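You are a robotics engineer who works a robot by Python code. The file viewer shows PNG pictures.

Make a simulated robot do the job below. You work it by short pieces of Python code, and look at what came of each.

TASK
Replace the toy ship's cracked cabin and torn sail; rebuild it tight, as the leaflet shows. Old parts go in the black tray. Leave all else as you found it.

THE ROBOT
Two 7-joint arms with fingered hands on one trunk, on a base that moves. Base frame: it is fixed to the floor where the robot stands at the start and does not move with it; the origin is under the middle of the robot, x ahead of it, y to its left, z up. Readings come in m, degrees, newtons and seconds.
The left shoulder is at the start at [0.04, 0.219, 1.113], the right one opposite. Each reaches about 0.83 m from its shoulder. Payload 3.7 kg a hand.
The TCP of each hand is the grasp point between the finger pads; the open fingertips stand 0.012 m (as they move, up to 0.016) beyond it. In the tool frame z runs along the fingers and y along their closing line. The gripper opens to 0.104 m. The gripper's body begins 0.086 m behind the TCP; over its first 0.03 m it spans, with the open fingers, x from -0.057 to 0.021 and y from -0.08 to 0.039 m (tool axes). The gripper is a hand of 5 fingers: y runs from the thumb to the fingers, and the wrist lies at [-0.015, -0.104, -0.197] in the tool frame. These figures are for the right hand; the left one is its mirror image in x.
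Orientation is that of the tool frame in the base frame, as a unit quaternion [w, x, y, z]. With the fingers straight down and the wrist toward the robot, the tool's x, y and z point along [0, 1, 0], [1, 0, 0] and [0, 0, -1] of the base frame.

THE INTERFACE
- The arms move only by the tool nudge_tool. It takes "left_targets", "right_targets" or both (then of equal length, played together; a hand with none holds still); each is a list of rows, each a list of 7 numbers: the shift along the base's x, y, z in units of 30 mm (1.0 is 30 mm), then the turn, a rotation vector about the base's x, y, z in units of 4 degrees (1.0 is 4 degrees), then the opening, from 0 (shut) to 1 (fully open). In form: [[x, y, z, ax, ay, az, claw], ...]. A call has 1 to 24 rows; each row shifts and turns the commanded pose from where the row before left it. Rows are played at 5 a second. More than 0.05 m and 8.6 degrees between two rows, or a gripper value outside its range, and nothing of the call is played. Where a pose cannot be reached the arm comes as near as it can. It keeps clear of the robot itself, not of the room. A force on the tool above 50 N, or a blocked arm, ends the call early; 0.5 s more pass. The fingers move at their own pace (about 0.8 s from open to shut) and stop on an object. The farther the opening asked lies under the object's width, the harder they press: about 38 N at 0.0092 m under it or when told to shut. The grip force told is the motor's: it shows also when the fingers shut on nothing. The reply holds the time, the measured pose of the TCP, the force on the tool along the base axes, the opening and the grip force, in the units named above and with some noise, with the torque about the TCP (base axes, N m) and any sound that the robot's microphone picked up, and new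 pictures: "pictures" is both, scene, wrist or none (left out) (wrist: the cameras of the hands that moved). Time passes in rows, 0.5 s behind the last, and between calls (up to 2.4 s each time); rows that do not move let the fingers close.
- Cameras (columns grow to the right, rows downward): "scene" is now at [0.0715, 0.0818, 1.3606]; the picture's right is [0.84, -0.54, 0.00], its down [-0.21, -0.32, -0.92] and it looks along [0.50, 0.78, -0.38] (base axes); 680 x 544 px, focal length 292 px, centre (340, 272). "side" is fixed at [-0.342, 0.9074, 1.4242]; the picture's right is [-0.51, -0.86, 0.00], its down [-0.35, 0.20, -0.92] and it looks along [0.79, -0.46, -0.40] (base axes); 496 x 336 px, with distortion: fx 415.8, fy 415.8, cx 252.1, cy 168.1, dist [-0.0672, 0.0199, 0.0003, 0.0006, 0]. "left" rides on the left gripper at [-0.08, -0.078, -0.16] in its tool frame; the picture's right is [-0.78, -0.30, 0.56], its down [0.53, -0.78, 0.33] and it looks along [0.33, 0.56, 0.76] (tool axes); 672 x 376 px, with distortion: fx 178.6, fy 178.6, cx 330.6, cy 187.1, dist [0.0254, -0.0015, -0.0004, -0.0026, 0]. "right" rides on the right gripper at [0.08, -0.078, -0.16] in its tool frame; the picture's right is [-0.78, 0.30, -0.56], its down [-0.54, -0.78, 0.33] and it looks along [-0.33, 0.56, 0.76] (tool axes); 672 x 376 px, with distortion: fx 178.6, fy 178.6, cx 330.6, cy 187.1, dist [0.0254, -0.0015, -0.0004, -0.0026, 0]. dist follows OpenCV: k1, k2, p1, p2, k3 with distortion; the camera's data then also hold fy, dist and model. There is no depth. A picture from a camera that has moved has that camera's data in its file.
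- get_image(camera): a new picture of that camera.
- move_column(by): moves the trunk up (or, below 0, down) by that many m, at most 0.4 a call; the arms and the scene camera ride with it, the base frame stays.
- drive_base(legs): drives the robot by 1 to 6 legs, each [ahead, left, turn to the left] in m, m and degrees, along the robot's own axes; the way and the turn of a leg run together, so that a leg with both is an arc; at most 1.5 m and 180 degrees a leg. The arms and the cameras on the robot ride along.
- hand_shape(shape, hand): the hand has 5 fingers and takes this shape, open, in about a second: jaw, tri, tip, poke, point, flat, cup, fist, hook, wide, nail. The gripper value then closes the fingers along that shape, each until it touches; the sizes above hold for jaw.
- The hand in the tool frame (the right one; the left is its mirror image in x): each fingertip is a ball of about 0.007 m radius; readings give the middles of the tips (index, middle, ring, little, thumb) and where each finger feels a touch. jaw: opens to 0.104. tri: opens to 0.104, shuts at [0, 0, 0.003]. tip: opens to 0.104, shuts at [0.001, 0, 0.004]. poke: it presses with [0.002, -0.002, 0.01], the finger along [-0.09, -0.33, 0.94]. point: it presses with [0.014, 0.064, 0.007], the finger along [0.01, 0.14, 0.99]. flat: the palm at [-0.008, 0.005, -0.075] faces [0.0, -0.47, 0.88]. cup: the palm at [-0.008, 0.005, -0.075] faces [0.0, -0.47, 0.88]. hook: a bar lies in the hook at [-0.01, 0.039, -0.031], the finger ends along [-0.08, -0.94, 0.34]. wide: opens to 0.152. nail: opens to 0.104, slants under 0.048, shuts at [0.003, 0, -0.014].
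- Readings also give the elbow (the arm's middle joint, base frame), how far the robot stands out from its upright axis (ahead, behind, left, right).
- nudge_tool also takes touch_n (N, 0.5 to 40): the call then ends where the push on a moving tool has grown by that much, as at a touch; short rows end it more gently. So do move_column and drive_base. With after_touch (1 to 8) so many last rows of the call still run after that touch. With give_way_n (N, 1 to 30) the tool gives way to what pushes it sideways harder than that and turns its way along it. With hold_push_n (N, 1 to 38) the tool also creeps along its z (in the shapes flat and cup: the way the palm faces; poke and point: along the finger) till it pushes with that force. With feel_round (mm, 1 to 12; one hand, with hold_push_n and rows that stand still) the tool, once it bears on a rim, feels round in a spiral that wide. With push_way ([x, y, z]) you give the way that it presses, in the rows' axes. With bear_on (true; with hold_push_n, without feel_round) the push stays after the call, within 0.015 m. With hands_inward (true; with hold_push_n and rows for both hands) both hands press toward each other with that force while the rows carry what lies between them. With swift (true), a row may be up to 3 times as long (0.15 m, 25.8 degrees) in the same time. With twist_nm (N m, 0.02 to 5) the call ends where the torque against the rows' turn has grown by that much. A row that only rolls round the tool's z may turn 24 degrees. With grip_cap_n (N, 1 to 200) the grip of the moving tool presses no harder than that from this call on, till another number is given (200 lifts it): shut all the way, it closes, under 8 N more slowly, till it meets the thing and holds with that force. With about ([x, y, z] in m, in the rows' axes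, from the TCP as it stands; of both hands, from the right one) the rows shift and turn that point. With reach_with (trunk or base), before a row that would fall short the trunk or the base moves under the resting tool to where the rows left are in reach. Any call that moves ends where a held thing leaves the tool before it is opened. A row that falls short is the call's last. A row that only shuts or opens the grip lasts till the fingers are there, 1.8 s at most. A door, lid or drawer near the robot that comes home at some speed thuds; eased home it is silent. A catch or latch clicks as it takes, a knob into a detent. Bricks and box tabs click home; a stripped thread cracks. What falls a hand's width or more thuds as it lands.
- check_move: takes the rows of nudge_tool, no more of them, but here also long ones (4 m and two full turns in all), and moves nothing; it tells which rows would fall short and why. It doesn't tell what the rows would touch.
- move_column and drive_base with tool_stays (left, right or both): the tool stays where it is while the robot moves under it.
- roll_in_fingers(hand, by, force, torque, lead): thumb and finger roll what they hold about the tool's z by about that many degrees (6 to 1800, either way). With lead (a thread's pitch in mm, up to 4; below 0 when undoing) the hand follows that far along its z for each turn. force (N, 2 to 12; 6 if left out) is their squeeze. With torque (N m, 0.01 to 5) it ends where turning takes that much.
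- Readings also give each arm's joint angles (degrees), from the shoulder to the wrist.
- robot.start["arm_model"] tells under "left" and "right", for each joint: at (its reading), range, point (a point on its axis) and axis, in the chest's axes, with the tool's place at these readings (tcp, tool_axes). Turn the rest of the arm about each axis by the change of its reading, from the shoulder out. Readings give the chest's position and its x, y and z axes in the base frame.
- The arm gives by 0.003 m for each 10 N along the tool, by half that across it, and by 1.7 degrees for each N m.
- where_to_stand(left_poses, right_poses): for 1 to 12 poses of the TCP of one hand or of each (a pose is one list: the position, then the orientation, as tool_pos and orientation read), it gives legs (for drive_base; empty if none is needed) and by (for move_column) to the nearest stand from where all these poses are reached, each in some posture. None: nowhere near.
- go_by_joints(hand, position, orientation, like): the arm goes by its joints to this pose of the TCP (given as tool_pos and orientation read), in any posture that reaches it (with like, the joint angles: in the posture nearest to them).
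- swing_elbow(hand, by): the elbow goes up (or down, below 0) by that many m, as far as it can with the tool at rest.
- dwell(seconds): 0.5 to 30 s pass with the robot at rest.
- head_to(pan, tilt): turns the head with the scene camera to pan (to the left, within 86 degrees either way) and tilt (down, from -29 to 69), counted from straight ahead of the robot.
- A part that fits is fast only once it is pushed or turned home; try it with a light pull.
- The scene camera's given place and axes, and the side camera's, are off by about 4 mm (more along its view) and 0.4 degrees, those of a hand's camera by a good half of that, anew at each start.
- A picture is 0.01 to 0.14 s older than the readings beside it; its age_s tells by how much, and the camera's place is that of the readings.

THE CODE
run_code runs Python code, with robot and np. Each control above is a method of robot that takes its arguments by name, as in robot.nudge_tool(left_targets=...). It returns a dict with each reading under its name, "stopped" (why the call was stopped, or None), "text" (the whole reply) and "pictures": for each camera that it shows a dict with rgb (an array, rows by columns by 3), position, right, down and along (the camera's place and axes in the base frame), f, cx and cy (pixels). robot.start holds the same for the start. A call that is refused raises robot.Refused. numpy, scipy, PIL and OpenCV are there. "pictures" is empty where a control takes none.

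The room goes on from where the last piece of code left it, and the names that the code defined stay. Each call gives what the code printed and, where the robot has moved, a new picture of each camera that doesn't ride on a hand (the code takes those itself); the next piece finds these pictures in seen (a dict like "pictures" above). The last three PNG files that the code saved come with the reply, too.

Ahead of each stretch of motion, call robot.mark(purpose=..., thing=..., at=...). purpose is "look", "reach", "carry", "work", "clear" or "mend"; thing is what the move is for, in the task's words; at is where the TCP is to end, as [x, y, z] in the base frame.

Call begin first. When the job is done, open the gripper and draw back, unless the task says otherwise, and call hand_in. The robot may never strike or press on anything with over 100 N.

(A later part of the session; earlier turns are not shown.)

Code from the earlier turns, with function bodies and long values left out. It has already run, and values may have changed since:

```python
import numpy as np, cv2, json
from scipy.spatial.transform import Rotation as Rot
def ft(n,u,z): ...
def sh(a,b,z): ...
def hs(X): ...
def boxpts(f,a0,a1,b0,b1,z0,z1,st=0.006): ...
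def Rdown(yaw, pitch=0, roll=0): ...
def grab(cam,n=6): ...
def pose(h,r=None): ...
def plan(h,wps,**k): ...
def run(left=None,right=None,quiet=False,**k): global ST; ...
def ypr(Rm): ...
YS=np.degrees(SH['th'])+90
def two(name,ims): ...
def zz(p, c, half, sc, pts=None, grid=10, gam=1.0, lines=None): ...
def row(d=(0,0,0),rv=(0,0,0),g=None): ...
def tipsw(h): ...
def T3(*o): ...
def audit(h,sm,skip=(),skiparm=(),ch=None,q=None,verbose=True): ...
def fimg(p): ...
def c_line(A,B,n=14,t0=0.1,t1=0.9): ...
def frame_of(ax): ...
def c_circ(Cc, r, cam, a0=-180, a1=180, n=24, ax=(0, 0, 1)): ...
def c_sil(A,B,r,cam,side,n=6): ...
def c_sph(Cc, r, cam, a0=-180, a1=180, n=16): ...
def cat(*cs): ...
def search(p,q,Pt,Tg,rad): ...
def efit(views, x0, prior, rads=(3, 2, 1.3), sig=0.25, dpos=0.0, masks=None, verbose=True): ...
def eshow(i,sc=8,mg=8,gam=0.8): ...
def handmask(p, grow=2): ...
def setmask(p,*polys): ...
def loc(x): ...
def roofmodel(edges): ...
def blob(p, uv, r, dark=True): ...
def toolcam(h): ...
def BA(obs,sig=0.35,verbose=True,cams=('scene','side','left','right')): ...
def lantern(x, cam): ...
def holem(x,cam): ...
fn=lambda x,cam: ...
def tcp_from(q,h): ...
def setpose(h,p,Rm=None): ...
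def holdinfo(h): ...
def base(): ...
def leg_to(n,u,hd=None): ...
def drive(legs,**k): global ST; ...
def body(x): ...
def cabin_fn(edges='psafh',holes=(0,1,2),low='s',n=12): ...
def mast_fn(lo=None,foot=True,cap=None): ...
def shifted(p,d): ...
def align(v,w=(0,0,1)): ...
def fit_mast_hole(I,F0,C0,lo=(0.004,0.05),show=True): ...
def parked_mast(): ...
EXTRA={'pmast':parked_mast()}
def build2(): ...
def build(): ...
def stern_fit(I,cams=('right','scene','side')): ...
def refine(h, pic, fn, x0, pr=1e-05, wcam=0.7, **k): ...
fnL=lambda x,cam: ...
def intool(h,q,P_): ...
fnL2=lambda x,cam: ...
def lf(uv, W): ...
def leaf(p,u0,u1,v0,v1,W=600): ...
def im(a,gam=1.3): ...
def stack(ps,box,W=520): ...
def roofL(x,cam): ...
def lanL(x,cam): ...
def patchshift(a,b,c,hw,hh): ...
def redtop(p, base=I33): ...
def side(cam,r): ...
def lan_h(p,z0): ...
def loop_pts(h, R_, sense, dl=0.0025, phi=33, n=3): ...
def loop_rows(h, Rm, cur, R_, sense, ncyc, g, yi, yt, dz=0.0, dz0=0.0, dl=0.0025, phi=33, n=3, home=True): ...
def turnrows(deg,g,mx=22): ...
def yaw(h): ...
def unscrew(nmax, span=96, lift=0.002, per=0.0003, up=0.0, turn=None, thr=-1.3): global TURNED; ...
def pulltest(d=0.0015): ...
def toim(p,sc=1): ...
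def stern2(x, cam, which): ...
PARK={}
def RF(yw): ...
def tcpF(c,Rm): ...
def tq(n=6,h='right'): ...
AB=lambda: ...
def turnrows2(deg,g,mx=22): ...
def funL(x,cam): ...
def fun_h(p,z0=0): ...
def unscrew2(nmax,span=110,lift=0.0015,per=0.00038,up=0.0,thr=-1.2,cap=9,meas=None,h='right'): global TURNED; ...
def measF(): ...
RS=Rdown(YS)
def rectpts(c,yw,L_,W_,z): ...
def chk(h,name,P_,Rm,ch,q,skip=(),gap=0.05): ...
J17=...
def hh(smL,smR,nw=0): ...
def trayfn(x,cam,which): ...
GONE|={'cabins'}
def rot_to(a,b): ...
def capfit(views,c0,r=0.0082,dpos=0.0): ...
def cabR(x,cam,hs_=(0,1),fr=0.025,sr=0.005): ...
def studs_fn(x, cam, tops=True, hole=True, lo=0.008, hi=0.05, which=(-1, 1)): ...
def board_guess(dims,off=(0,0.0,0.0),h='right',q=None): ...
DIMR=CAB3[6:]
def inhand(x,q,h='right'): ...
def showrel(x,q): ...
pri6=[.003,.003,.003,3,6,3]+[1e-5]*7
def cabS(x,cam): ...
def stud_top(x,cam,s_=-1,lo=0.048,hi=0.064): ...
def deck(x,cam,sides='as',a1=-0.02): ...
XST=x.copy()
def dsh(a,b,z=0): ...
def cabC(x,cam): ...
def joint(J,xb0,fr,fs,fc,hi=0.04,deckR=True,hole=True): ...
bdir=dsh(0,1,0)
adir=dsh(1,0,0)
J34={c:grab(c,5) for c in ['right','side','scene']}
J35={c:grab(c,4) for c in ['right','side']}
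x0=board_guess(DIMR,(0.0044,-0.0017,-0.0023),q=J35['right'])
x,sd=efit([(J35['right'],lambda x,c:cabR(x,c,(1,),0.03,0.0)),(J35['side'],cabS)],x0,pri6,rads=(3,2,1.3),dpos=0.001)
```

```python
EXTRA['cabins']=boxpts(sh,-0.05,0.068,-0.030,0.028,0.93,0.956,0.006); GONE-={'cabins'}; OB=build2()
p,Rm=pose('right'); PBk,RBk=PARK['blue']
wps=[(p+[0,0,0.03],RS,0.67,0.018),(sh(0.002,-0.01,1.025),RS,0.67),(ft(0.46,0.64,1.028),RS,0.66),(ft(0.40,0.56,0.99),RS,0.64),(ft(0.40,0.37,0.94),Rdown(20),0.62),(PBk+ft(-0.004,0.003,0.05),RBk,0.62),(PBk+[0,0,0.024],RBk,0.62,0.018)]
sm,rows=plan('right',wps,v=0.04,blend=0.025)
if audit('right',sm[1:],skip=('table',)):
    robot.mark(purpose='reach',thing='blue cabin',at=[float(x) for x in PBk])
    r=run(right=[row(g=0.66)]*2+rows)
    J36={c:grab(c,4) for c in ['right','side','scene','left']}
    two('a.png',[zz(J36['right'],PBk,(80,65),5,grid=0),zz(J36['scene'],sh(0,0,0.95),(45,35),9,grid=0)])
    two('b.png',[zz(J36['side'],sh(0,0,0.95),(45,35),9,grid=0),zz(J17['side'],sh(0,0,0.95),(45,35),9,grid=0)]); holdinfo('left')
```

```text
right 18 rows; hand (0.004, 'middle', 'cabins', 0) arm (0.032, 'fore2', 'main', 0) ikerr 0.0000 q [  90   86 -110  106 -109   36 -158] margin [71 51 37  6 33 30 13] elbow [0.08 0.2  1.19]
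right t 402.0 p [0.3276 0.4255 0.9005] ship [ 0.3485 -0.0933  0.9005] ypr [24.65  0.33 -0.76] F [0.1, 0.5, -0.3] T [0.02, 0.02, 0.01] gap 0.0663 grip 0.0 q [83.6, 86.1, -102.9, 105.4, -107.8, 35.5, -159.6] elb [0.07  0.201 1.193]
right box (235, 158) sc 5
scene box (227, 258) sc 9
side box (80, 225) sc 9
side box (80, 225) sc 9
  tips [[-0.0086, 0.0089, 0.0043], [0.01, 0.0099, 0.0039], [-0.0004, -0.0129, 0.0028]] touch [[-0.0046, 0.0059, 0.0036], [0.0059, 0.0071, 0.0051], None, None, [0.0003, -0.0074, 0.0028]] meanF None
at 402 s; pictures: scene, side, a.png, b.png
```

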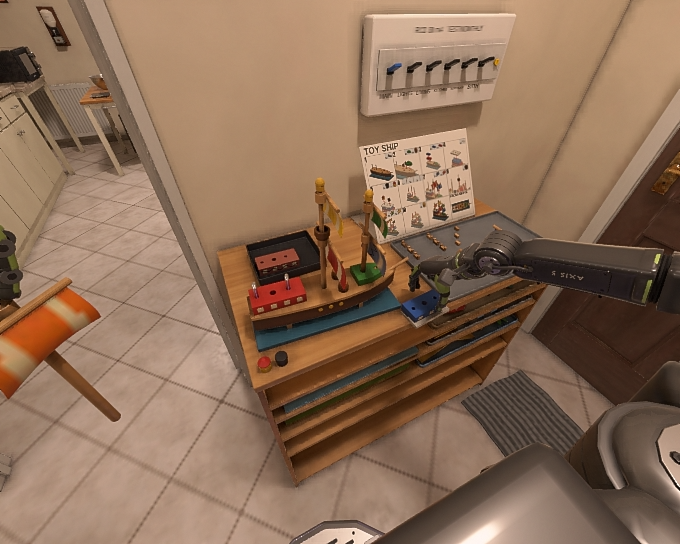

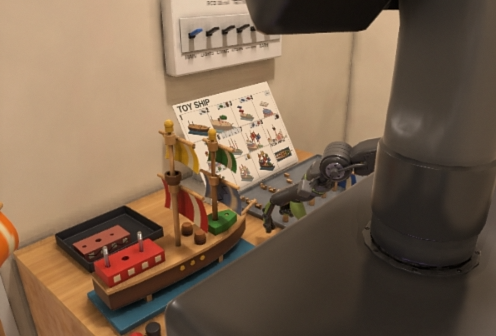

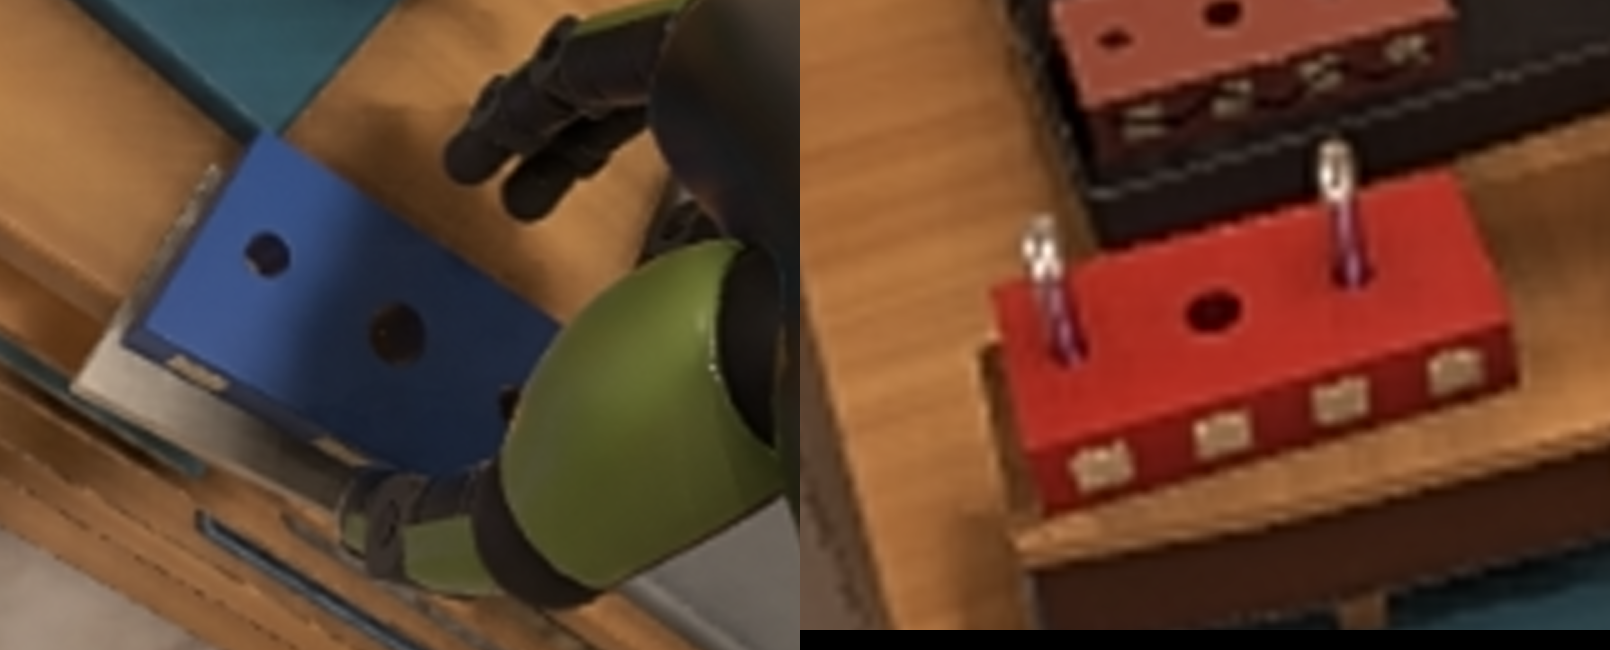

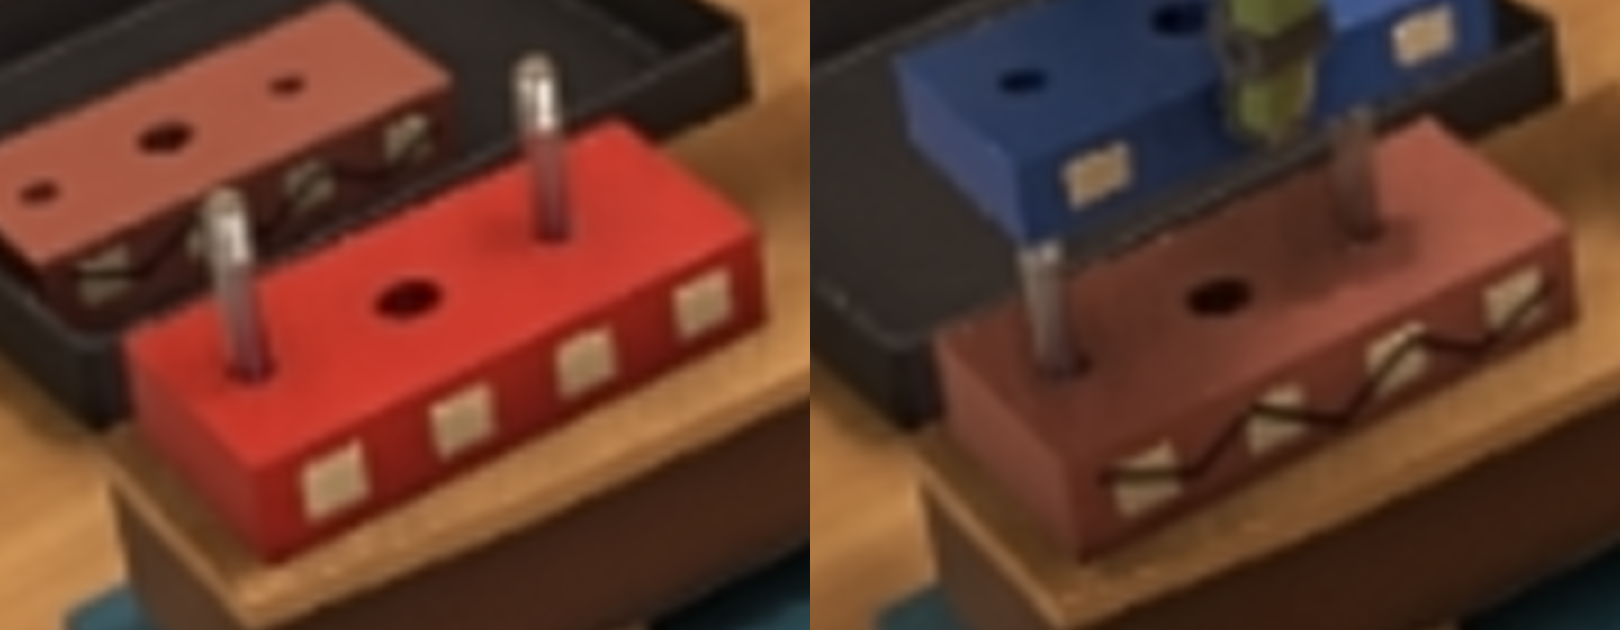

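```python
DIMB=np.array([0.0351,0.0046,0.0068,0.0497,0.0497,0.0261,0.020])
x0=np.r_[PBk[0],PBk[1],0.878,25-90,0,0,DIMB]
x,sd=efit([(J36['right'],lambda x,c:cabR(x,c,(0,1),0.03,0.0))],x0,[.003,.003,.0005,3,.01,.01,1e-5,3e-4,3e-4,1e-3,1e-5,1e-3,5e-4],rads=(4,3,2,1.3)); print(x[:4],np.round(x[6:]*1000,2)); e1=eshow(0)
DIMB=x[6:].copy(); DIMB[4]=DIMB[3]
Rg=Rdown(x[3]+90); Pg=np.r_[x[:2],0.8748]; print(Pg-pose('right')[0])
sm,rows=plan('right',[(Pg+[0,0,0.011],Rg,0.62),(Pg,Rg,0.60,0.007)],v=0.012,ease=1.5,blend=0.004)
r=run(right=rows+[row(g=0),row(g=0)],grip_cap_n=14); holdinfo('right')
J37={c:grab(c,3) for c in ['right']}
two('a.png',[e1,zz(J37['right'],Pg,(80,65),5,grid=0)])
```

```text
fit: ['right 62/84 med 0.08']
[  0.3242   0.4273   0.8781 -67.168 ] [35.1   4.75  7.05 47.44 49.7  25.9  20.31]
[-0.0034  0.0018 -0.0257]
right t 405.1 p [0.3245 0.4278 0.874 ] ship [ 0.3455 -0.0957  0.874 ] ypr [23.26 -0.48 -0.1 ] F [0.9, 0.1, -0.4] T [0.01, 0.01, 0.0] gap 0.0453 grip 13.8 q [80.5, 84.3, -104.2, 105.0, -114.9, 33.1, -152.3] elb [0.081 0.203 1.187]
  tips [[0.0089, 0.0288, 0.0045], [-0.0082, 0.0292, 0.0042], [-0.0005, -0.0339, 0.0032]] touch [[0.0086, 0.0237, 0.0036], [-0.0083, 0.0233, 0.0039], None, None, [-0.0003, -0.0276, 0.0033]] meanF [0.06, -0.07, 0.01]
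right box (246, 155) sc 5
at 405 s; pictures: scene, side, a.png
```

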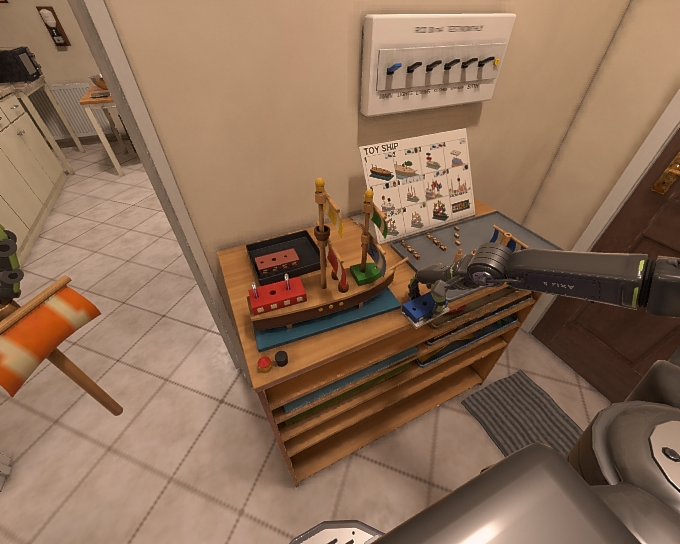

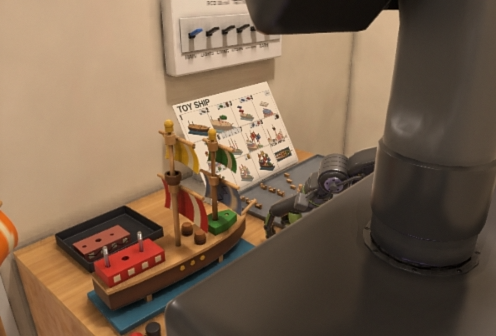

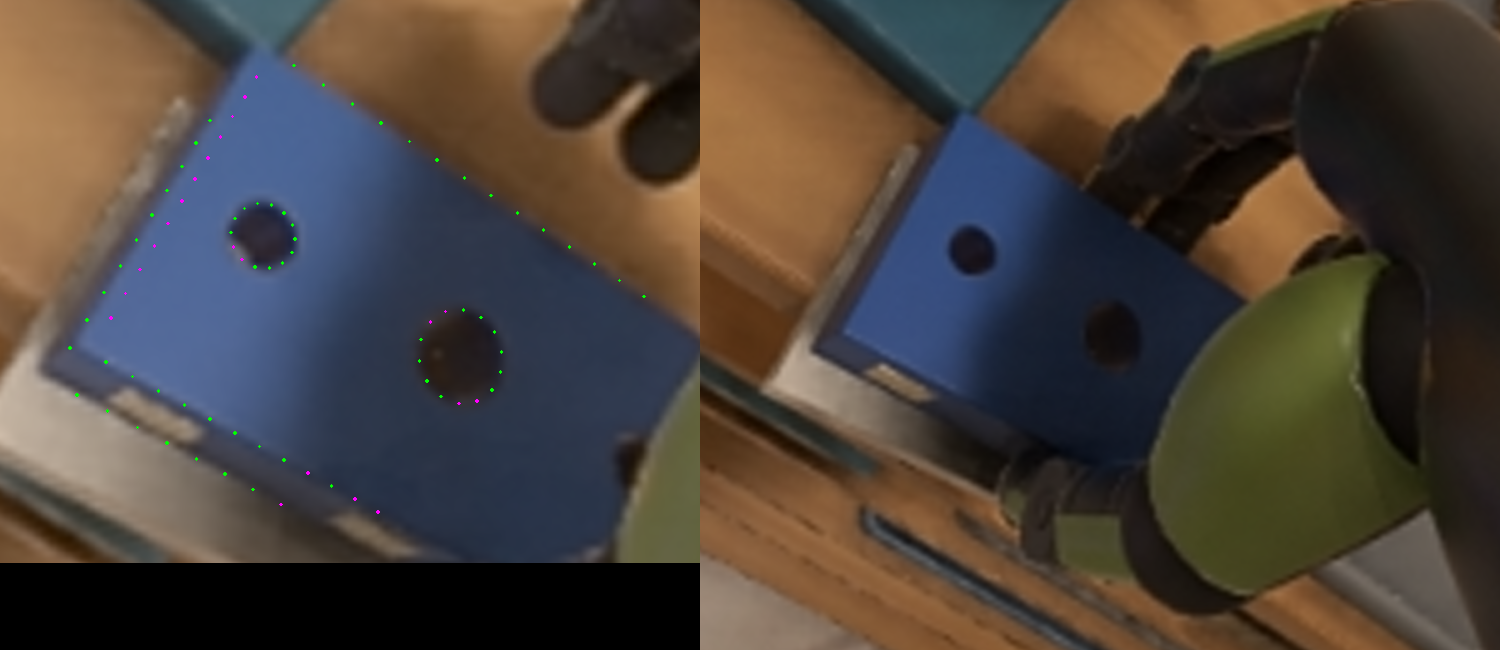

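```python
DIMB=np.array([0.0351,0.0047,0.0069,0.0500,0.0500,0.026,0.020])
x0=board_guess(DIMB,(0.0,-0.002,-0.004),q=J37['right'])
x,sd=efit([(J37['right'],lambda x,c:cabR(x,c,(0,1),0.025,-0.005))],x0,[.002,.002,.001,2,0.5,0.5]+[1e-5]*7,rads=(2.5,2,1.3)); showrel(x,efit.cams[0]); e1=eshow(0)
oB,RrB=inhand(x,efit.cams[0])
STM=sh(-0.0003,-0.0014,0)   # middle between the studs, as the right arm reads it
def tcp_for(o,Rr,top):
    Rb=Rot.from_euler('z',YS-90,degrees=True).as_matrix(); Re=Rb@Rr.T; return STM+[0,0,top]-Re@o,Re
Pt,Rt=tcp_for(oB,RrB,0.9965+0.006+0.020); print(hs(Pt),ypr(Rt))
p,Rm=pose('right'); EXTRA.pop('pblue'); OB=build2()
wps=[(p+[0,0,0.03],Rm,0,0.018),(ft(0.40,0.37,0.94),Rdown(20),0),(ft(0.40,0.56,1.0),RS,0),(ft(0.46,0.64,1.03),Rt,0),(Pt+[0,0,0.01],Rt,0,0.03),(Pt,Rt,0,0.008)]
sm,rows=plan('right',wps,v=0.04,blend=0.02)
if audit('right',[(a,b,0.5) for a,b,_ in sm],skip=('table',)):
    robot.mark(purpose='carry',thing='blue cabin',at=[float(x) for x in Pt-[0,0,0.047]])
    r=run(right=rows); holdinfo('right')
    J38={c:grab(c,6) for c in ['right','side','scene']}
    two('a.png',[zz(J38['right'],Pt,(80,65),5,grid=0),zz(J38['side'],sh(0,0,0.98),(45,45),7,grid=0),zz(J38['scene'],sh(0,0,0.98),(40,35),7,grid=0)])
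```

```text
fit: ['right 74/84 med 0.07']
  in tool [-1.1 -1.1 -3.8] rot [-0.12  0.04  0.26] | ship [347.4 -97.2 876.5] yaw-ship 9.09 pitch 0.06 roll -0.33
[-0.0014 -0.0003  1.0187] [14.23 -0.12  0.04]
right 19 rows; hand (0.009, 'middle', 'proof', 0) arm (0.047, 'fore2', 'main', 18) ikerr 0.0000 q [  93   28  -91   96 -123   79 -106] margin [75 51 43  7 34 26 19] elbow [0.32 0.38 1.22]
right t 410.0 p [0.332  0.7864 1.0181] ship [-0.0007 -0.0019  1.0181] ypr [14.22 -0.09  0.07] F [0.6, 0.4, -1.7] T [-0.01, -0.01, 0.05] gap 0.0454 grip 13.8 q [92.6, 29.4, -90.6, 97.6, -123.2, 79.1, -105.6] elb [0.318 0.374 1.213]
  tips [[0.0089, 0.0288, 0.0045], [-0.0082, 0.0292, 0.0042], [-0.0005, -0.0339, 0.0032]] touch [[0.0085, 0.0251, 0.0042], [-0.0074, 0.0241, 0.0037], None, None, [-0.0001, -0.0278, 0.0031]] meanF None
right box (245, 155) sc 5
side box (78, 202) sc 7
scene box (231, 249) sc 7
at 410 s; pictures: scene, side, a.png
```

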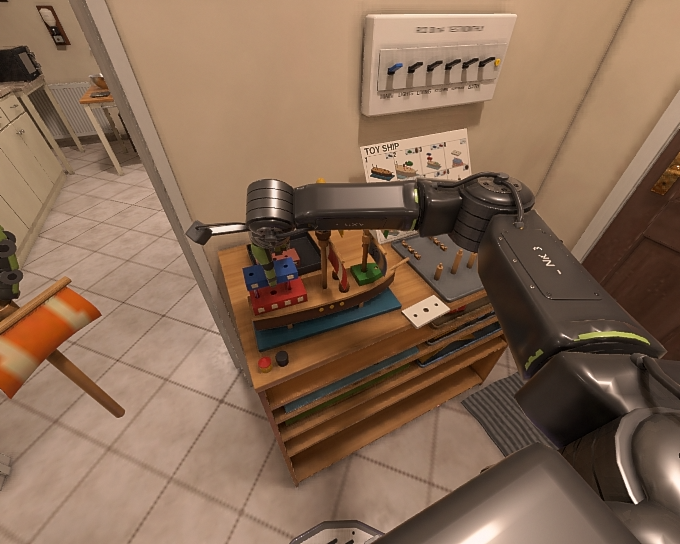

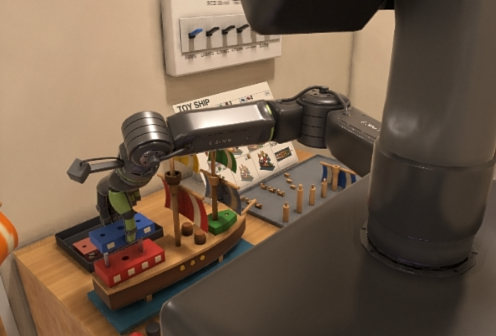

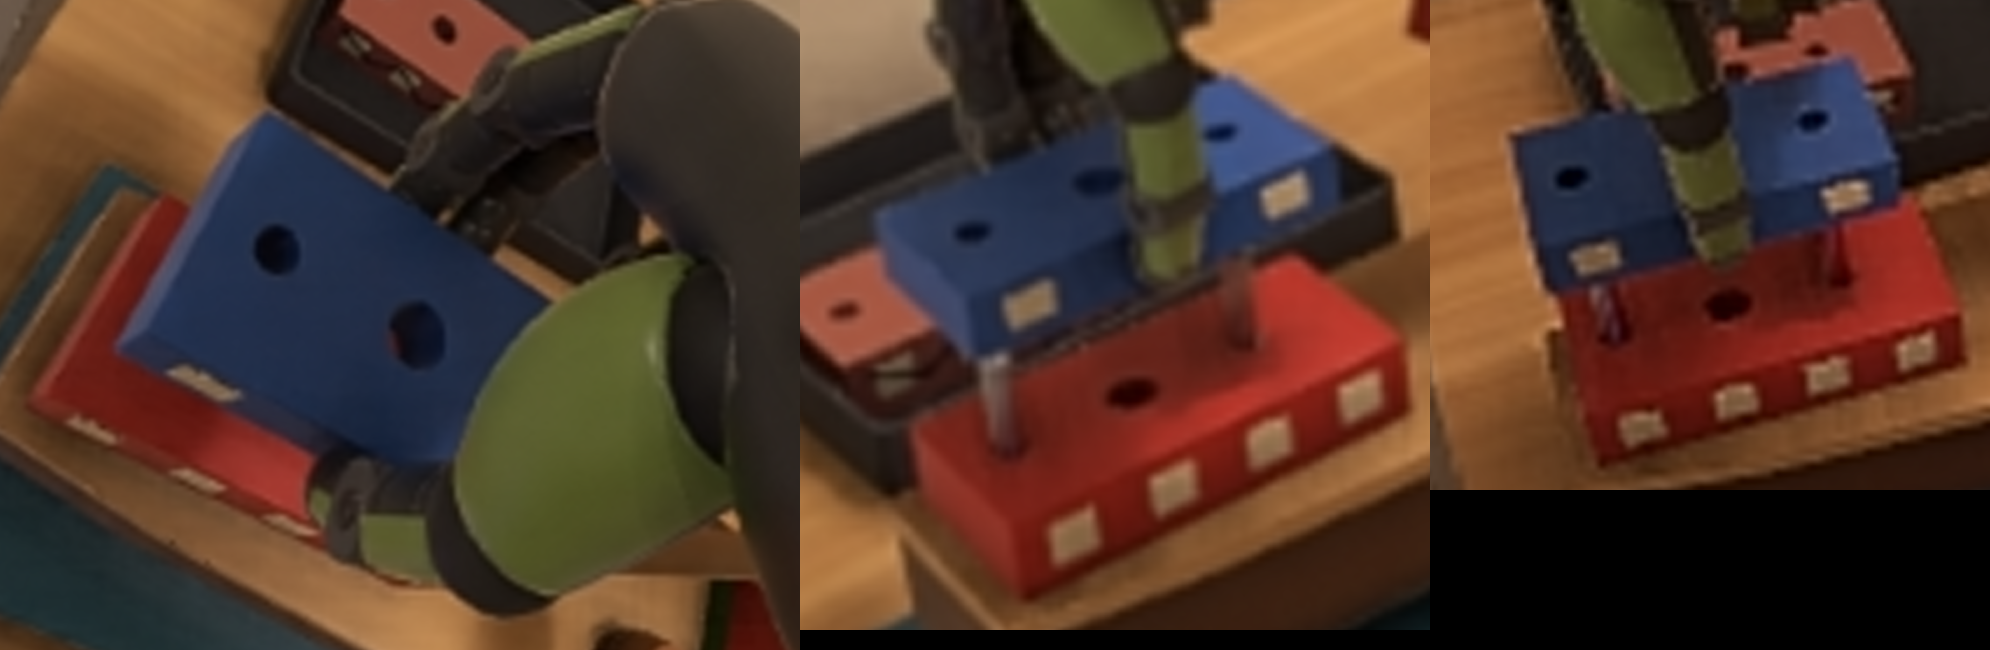

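```python
def under_fn(kind,cam_name):
    def fn(x,cam):
        T,Rm=body(x); sp,r1,r2,la,lf,hw,ht=x[6:13]
        if cam_name=='right': return cat(c_line(T(-la,-hw,0),T(-la,0.01,0),8),c_line(T(-la,-hw,0),T(0.02,-hw,0),10),c_line(T(-la,-hw,-ht),T(-la,0.0,-ht),6))
        if cam_name=='side': return cat(c_line(T(-la,-hw,-ht),T(lf,-hw,-ht),14),c_line(T(-la,-hw,0),T(lf,-hw,0),14),c_line(T(-la,-hw,0),T(-la,hw,0),8),c_line(T(-la,-hw,-ht),T(-la,hw,-ht),8),c_line(T(lf,-hw,0),T(lf,hw,0),8),c_circ(T(0,0,0),r2,cam,n=10))
        return cat(c_line(T(-la,-hw,-ht),T(lf,-hw,-ht),14),c_line(T(-la,-hw,0),T(lf,-hw,0),14),c_line(T(-la,-hw,0),T(-la,0,0),5),c_line(T(lf,-hw,0),T(lf,hw,0),8),c_circ(T(0,0,0),r2,cam,n=10))
    return fn
def joint2(J,xb0,dimsU,zU,fr,fs,fc,lo,hi):
    dims=xb0[6:]; B=lambda y: np.r_[y[:6],dims]; Sx=lambda y: np.r_[y[6:10],XST[4:]]
    U=lambda y: np.r_[sh(y[6]+y[10],y[7]+y[11],y[8]+zU),YS-90+np.degrees(y[9])+y[12],0,0,dimsU]
    views=[(J['right'],lambda y,c: cat(fr(B(y),c),deck(Sx(y),c,'as',-0.03),under_fn(0,'right')(U(y),c))),
           (J['side'],lambda y,c: cat(fs(B(y),c),studs_fn(Sx(y),c,lo=lo,hi=hi,hole=False),deck(Sx(y),c,'s',0.0),under_fn(0,'side')(U(y),c))),
           (J['scene'],lambda y,c: cat(fc(B(y),c),under_fn(0,'scene')(U(y),c)))]
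    y,sd=efit(views,np.r_[xb0[:6],XST[:4],0,0,0],[.003,.003,.003,2,2,2,.002,.002,.0005,0.003,.0003,.0003,0.5],rads=(3,2,1.3),dpos=0.001)
    T,Rb=body(B(y)); Ts=loc(y[6:10]); ht=dims[6]
    e=[hs(T(0.035*s_,0,-ht))-hs(Ts(0.035*s_,0,0.066)) for s_ in(-1,1)]
    print('hole minus stud tip: aft',np.round(e[0]*1000,1),'fwd',np.round(e[1]*1000,1),'pitch %.2f roll %.2f'%(y[4],y[5]),'under',np.round(y[10:12]*1000,2),round(y[12],2),'studs',np.round(y[6:10]*1000,1)); showrel(B(y),efit.cams[0]); return e,y
e,y=joint2(J38,board_guess(DIMB,oB,q=J38['right']),DIMR,0.0252,lambda x,c:cabR(x,c,(0,1),0.025,-0.005),cabS,cabC,0.03,0.05)
two('a.png',[eshow(0),eshow(1),eshow(2)])
```

```text
fit: ['right 99/126 med 0.12', 'side 131/187 med 0.15', 'scene 81/104 med 0.13']
hole minus stud tip: aft [ 0.9 -0.5  5.8] fwd [ 0.9 -0.8  5.7] pitch 0.12 roll 0.36 under [ 0.69 -0.67] 0.17 studs [ -0.5  -0.5 930.2  -3.5]
  in tool [-0.8 -1.3 -4. ] rot [-0.37  0.19  0.71] | ship [   0.5   -1.3 1022. ] yaw-ship -0.47 pitch 0.12 roll 0.36
at 410 s; pictures: a.png
```

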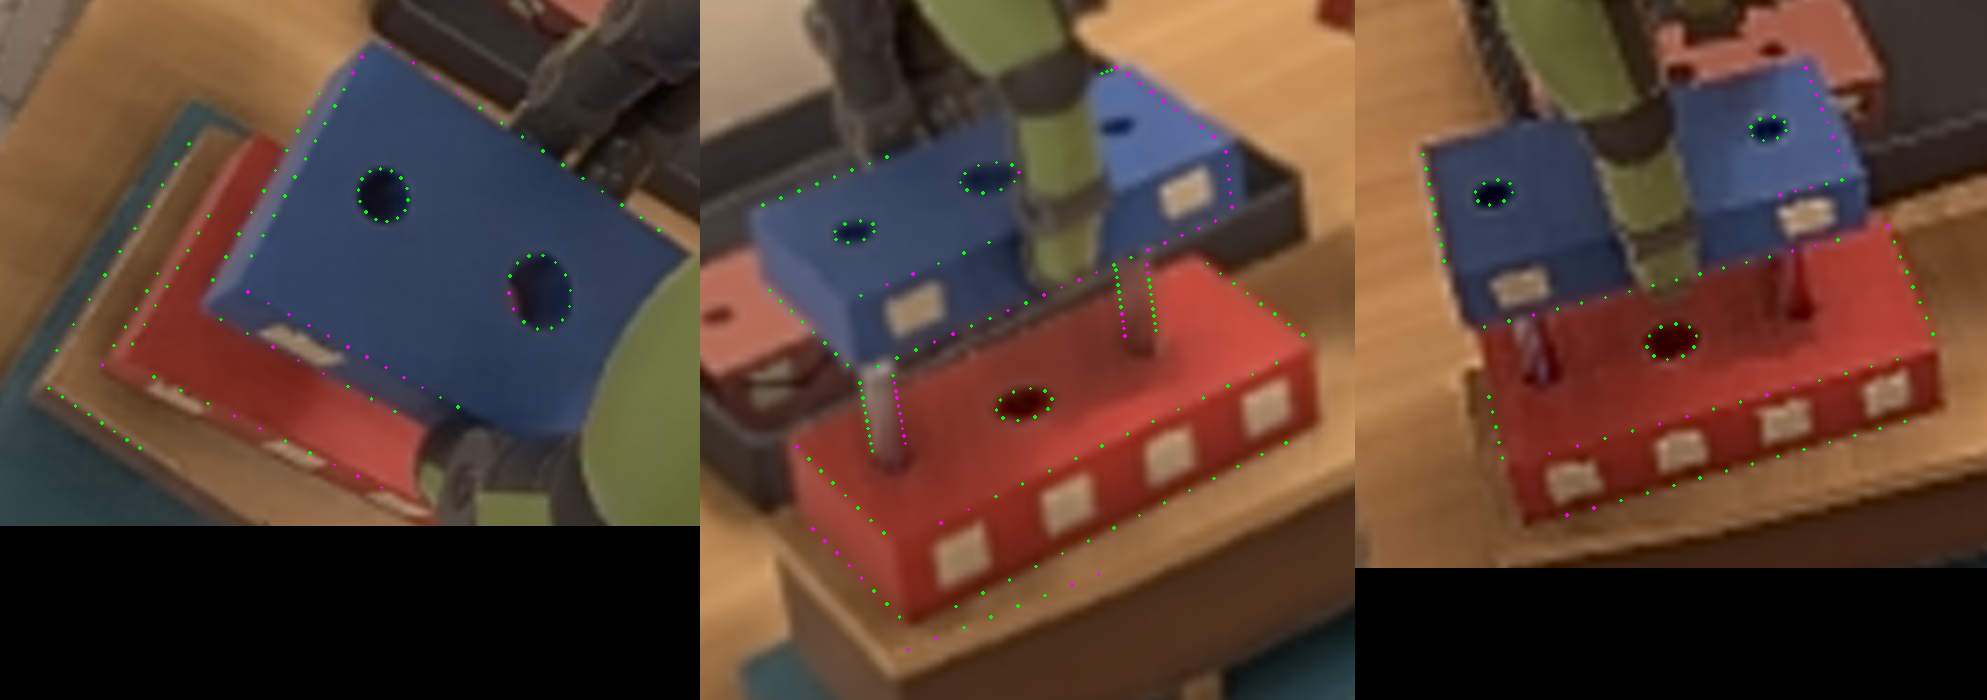

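```python
r=run(right=[row(dsh(-0.0005,0.0004,-0.003),(0,0,0.3),g=0),row((0,0,-0.002),g=0),row((0,0,-0.002),g=0)]+[row((0,0,-0.004),g=0)]*2+[row((0,0,-0.002),g=0)]*4+[row((0,0,-0.004),g=0)]*5+[row((0,0,-0.002),g=0)]*5,touch_n=3.5); holdinfo('right')
J39={c:grab(c,3) for c in ['right','side']}
two('a.png',[zz(J39['right'],pose('right')[0],(80,70),6,grid=0),zz(J39['side'],sh(0,-0.0,0.96),(45,50),7,grid=0)])
```

```text
right t 411.8 p [0.3341 0.7876 1.0061] ship [-0.0013  0.0004  1.0061] ypr [14.22 -0.02  0.16] F [1.0, -0.1, -1.4] T [0.03, 0.0, 0.01] gap 0.0454 grip 13.4 q [91.5, 29.2, -91.3, 97.3, -124.5, 78.2, -105.1] elb [0.321 0.376 1.208]
  STOPPED: stopped in row 6 (right hand): the force on the tool changed by as much as was asked; the commanded pose now lies on the row's line, as far along as the tool got
  extra {'stopped in row 6 (right hand)': "the force on the tool changed by as much as was asked; the commanded pose now lies on the row's line, as far along as the tool got"}
  tips [[0.0089, 0.0288, 0.0045], [-0.0086, 0.0291, 0.003], [-0.0005, -0.0339, 0.0032]] touch [[0.0089, 0.0242, 0.0037], [-0.0089, 0.0243, 0.0041], None, None, [-0.0002, -0.0277, 0.0029]] meanF None
right box (246, 151) sc 6
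side box (79, 206) sc 7
at 412 s; pictures: scene, side, a.png
```

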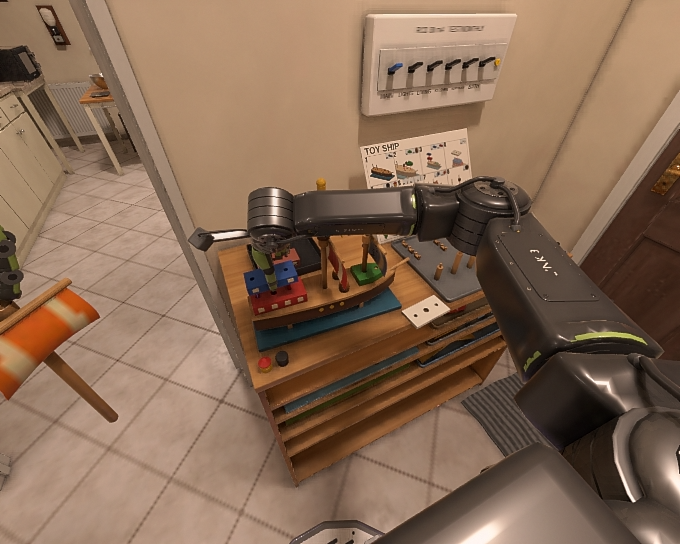

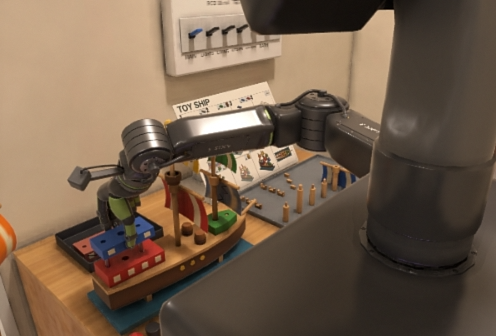

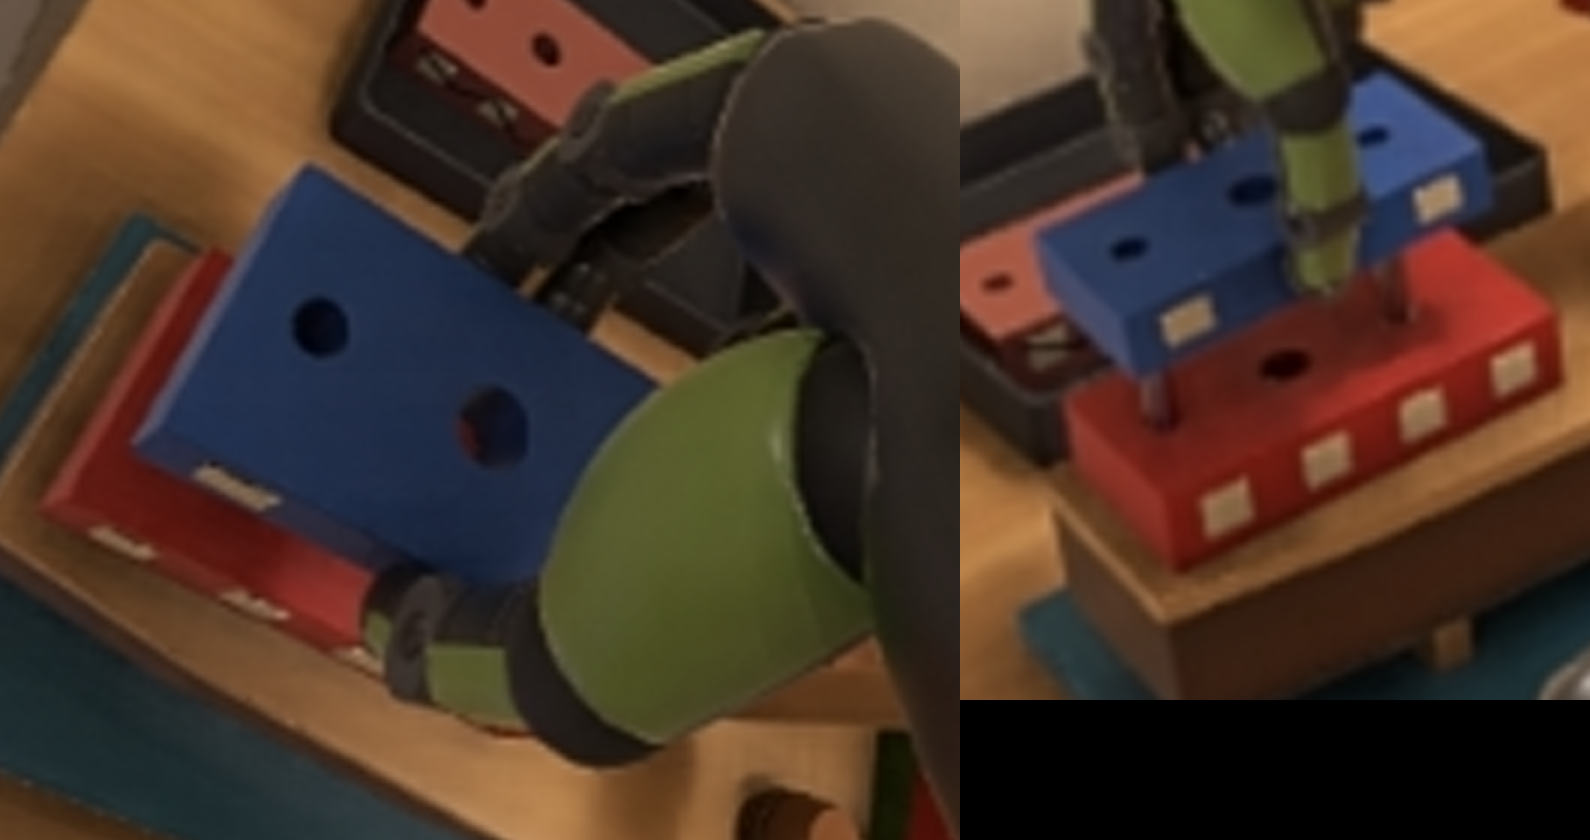

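```python
J39={c:grab(c,6) for c in ['right','side','scene']}
DIMB[4]=0.0545
x0=board_guess(DIMB,oB,q=J39['right']); x0[4]=-3
e,y=joint2(J39,x0,DIMR,0.0252,lambda x,c:cabR(x,c,(0,1),0.025,-0.005),cabS,cabC,0.028,0.042)
two('a.png',[eshow(0),eshow(1),eshow(2)])
```

```text
fit: ['right 106/126 med 0.11', 'side 150/187 med 0.16', 'scene 81/104 med 0.12']
hole minus stud tip: aft [ 0.9  0.4 -7.6] fwd [ 0.8  0.3 -3.8] pitch -3.08 roll -0.26 under [ 0.78 -0.75] 0.16 studs [ -0.5   0.2 929.8  -4.4]
  in tool [-0.5 -1.4 -4.1] rot [ 0.33 -3.06  0.49] | ship [  -0.7    0.6 1010.1] yaw-ship -0.30 pitch -3.08 roll -0.26
at 412 s; pictures: none, as the robot has not moved
```

```python
p,Rm=pose('right'); ab=[float(x) for x in Rm@np.array([-0.0005,-0.0014,0.016])]
r=run(right=[row(dsh(-0.0005,-0.0005,0.001),3.0*bdir+np.array([0,0,0.1]),g=0)]+[row((0,0,-0.0015),g=0)]*10+[row((0,0,-0.003),g=0)]*6+[row((0,0,-0.0015),g=0)]*5,touch_n=3.5,about=ab); holdinfo('right')
J40={c:grab(c,3) for c in ['right','side']}
two('a.png',[zz(J40['right'],pose('right')[0],(80,70),6,grid=0),zz(J40['side'],sh(0,-0.0,0.96),(45,50),7,grid=0)])
```

```text
right t 414.8 p [0.3341 0.7874 0.9975] ship [-0.0011  0.0004  0.9975] ypr [14.06 -0.15 -2.79] F [1.7, -1.0, 1.6] T [0.01, 0.02, 0.0] gap 0.0455 grip 14.0 q [89.9, 30.8, -90.8, 98.1, -125.1, 75.4, -104.1] elb [0.316 0.369 1.201]
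  STOPPED: stopped in row 10 (right hand): the force on the tool changed by as much as was asked; the commanded pose now lies on the row's line, as far along as the tool got
  extra {'stopped in row 10 (right hand)': "the force on the tool changed by as much as was asked; the commanded pose now lies on the row's line, as far along as the tool got"}
  tips [[0.0089, 0.0288, 0.0045], [-0.0086, 0.0291, 0.003], [-0.0005, -0.0339, 0.0032]] touch [[0.0094, 0.0246, 0.004], [-0.0099, 0.0237, 0.004], None, None, [0.0, -0.0274, 0.0033]] meanF None
right box (245, 150) sc 6
side box (79, 206) sc 7
at 415 s; pictures: scene, side, a.png
```

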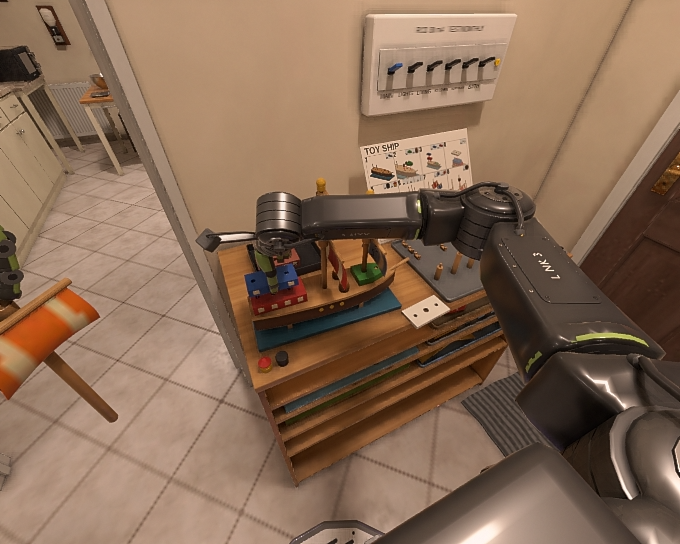

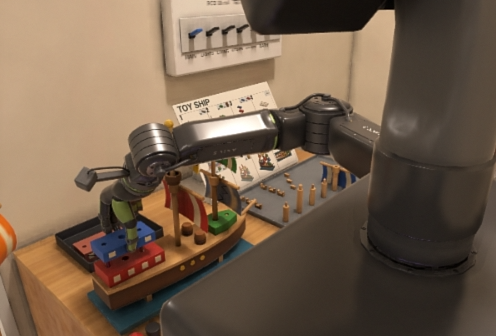

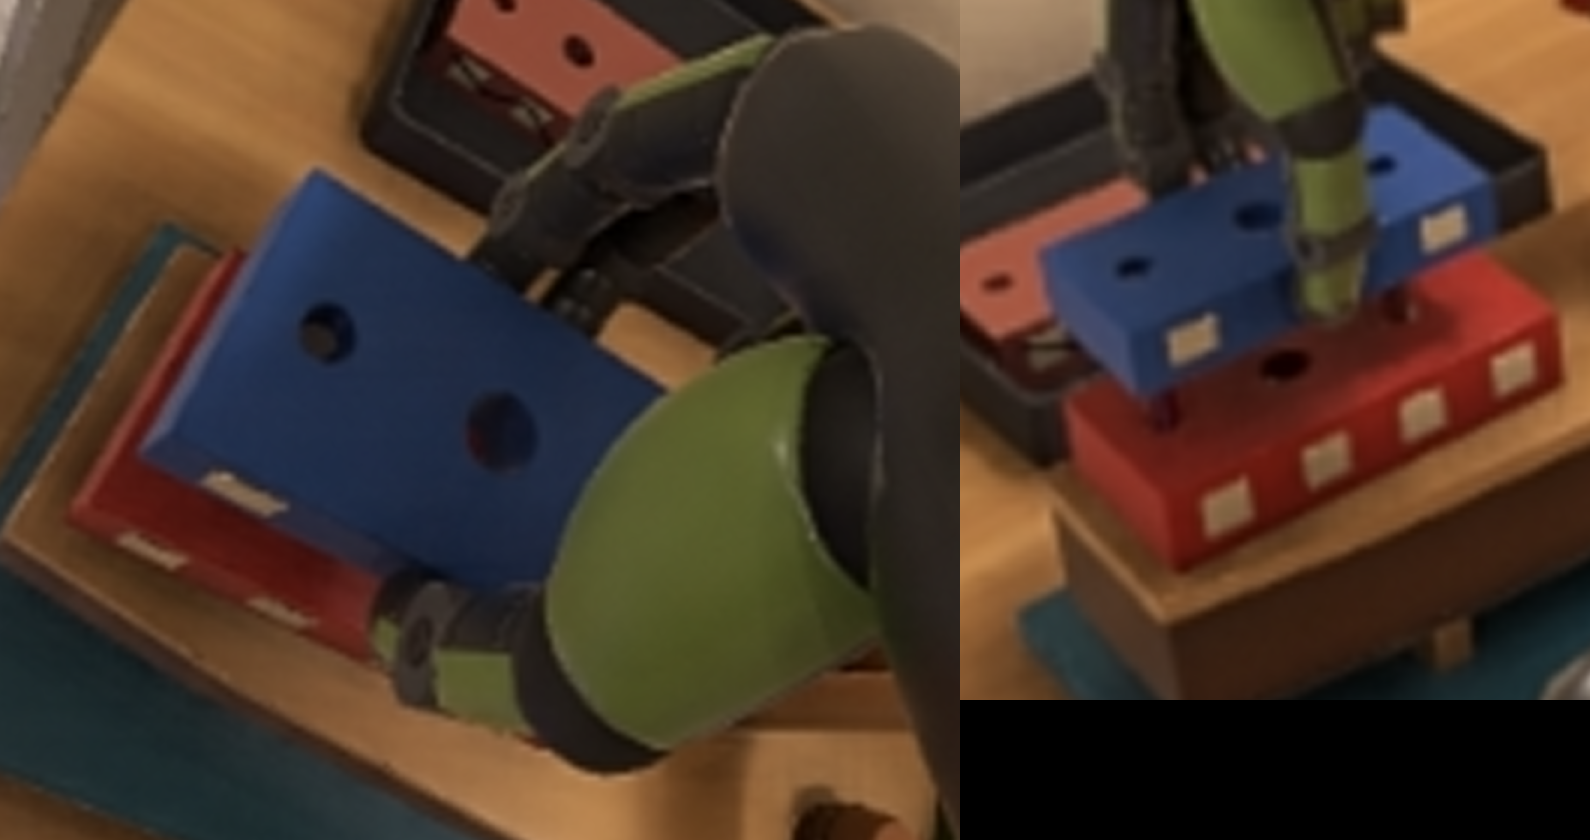

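```python
r=run(right=[row(dsh(0.0005,0.0008,0),g=0),row(g=0)]+[row((0,0,-0.0015),g=0)]*4+[row((0,0,-0.003),g=0)]*6+[row((0,0,-0.0015),g=0)]*5,touch_n=3.5); holdinfo('right')
J40={c:grab(c,3) for c in ['right','side']}
two('a.png',[zz(J40['right'],pose('right')[0],(80,70),6,grid=0),zz(J40['side'],sh(0,-0.0,0.96),(45,50),7,grid=0)])
```

```text
right t 416.5 p [0.3341 0.7874 0.9974] ship [-0.0011  0.0004  0.9974] ypr [14.13 -0.07 -2.7 ] F [1.2, -0.3, 1.3] T [0.0, -0.02, 0.0] gap 0.0454 grip 13.8 q [89.9, 30.8, -90.8, 98.1, -125.1, 75.4, -104.1] elb [0.316 0.369 1.201]
  STOPPED: stopped in row 6 (right hand): the force on the tool changed by as much as was asked; the commanded pose now lies on the row's line, as far along as the tool got
  extra {'stopped in row 6 (right hand)': "the force on the tool changed by as much as was asked; the commanded pose now lies on the row's line, as far along as the tool got"}
  tips [[0.0089, 0.0288, 0.0045], [-0.0086, 0.0291, 0.003], [-0.0005, -0.0339, 0.0032]] touch [[0.0094, 0.0236, 0.0046], [-0.0092, 0.0246, 0.0041], None, None, [0.0002, -0.0274, 0.0026]] meanF None
right box (245, 150) sc 6
side box (79, 206) sc 7
at 416 s; pictures: scene, side, a.png
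```

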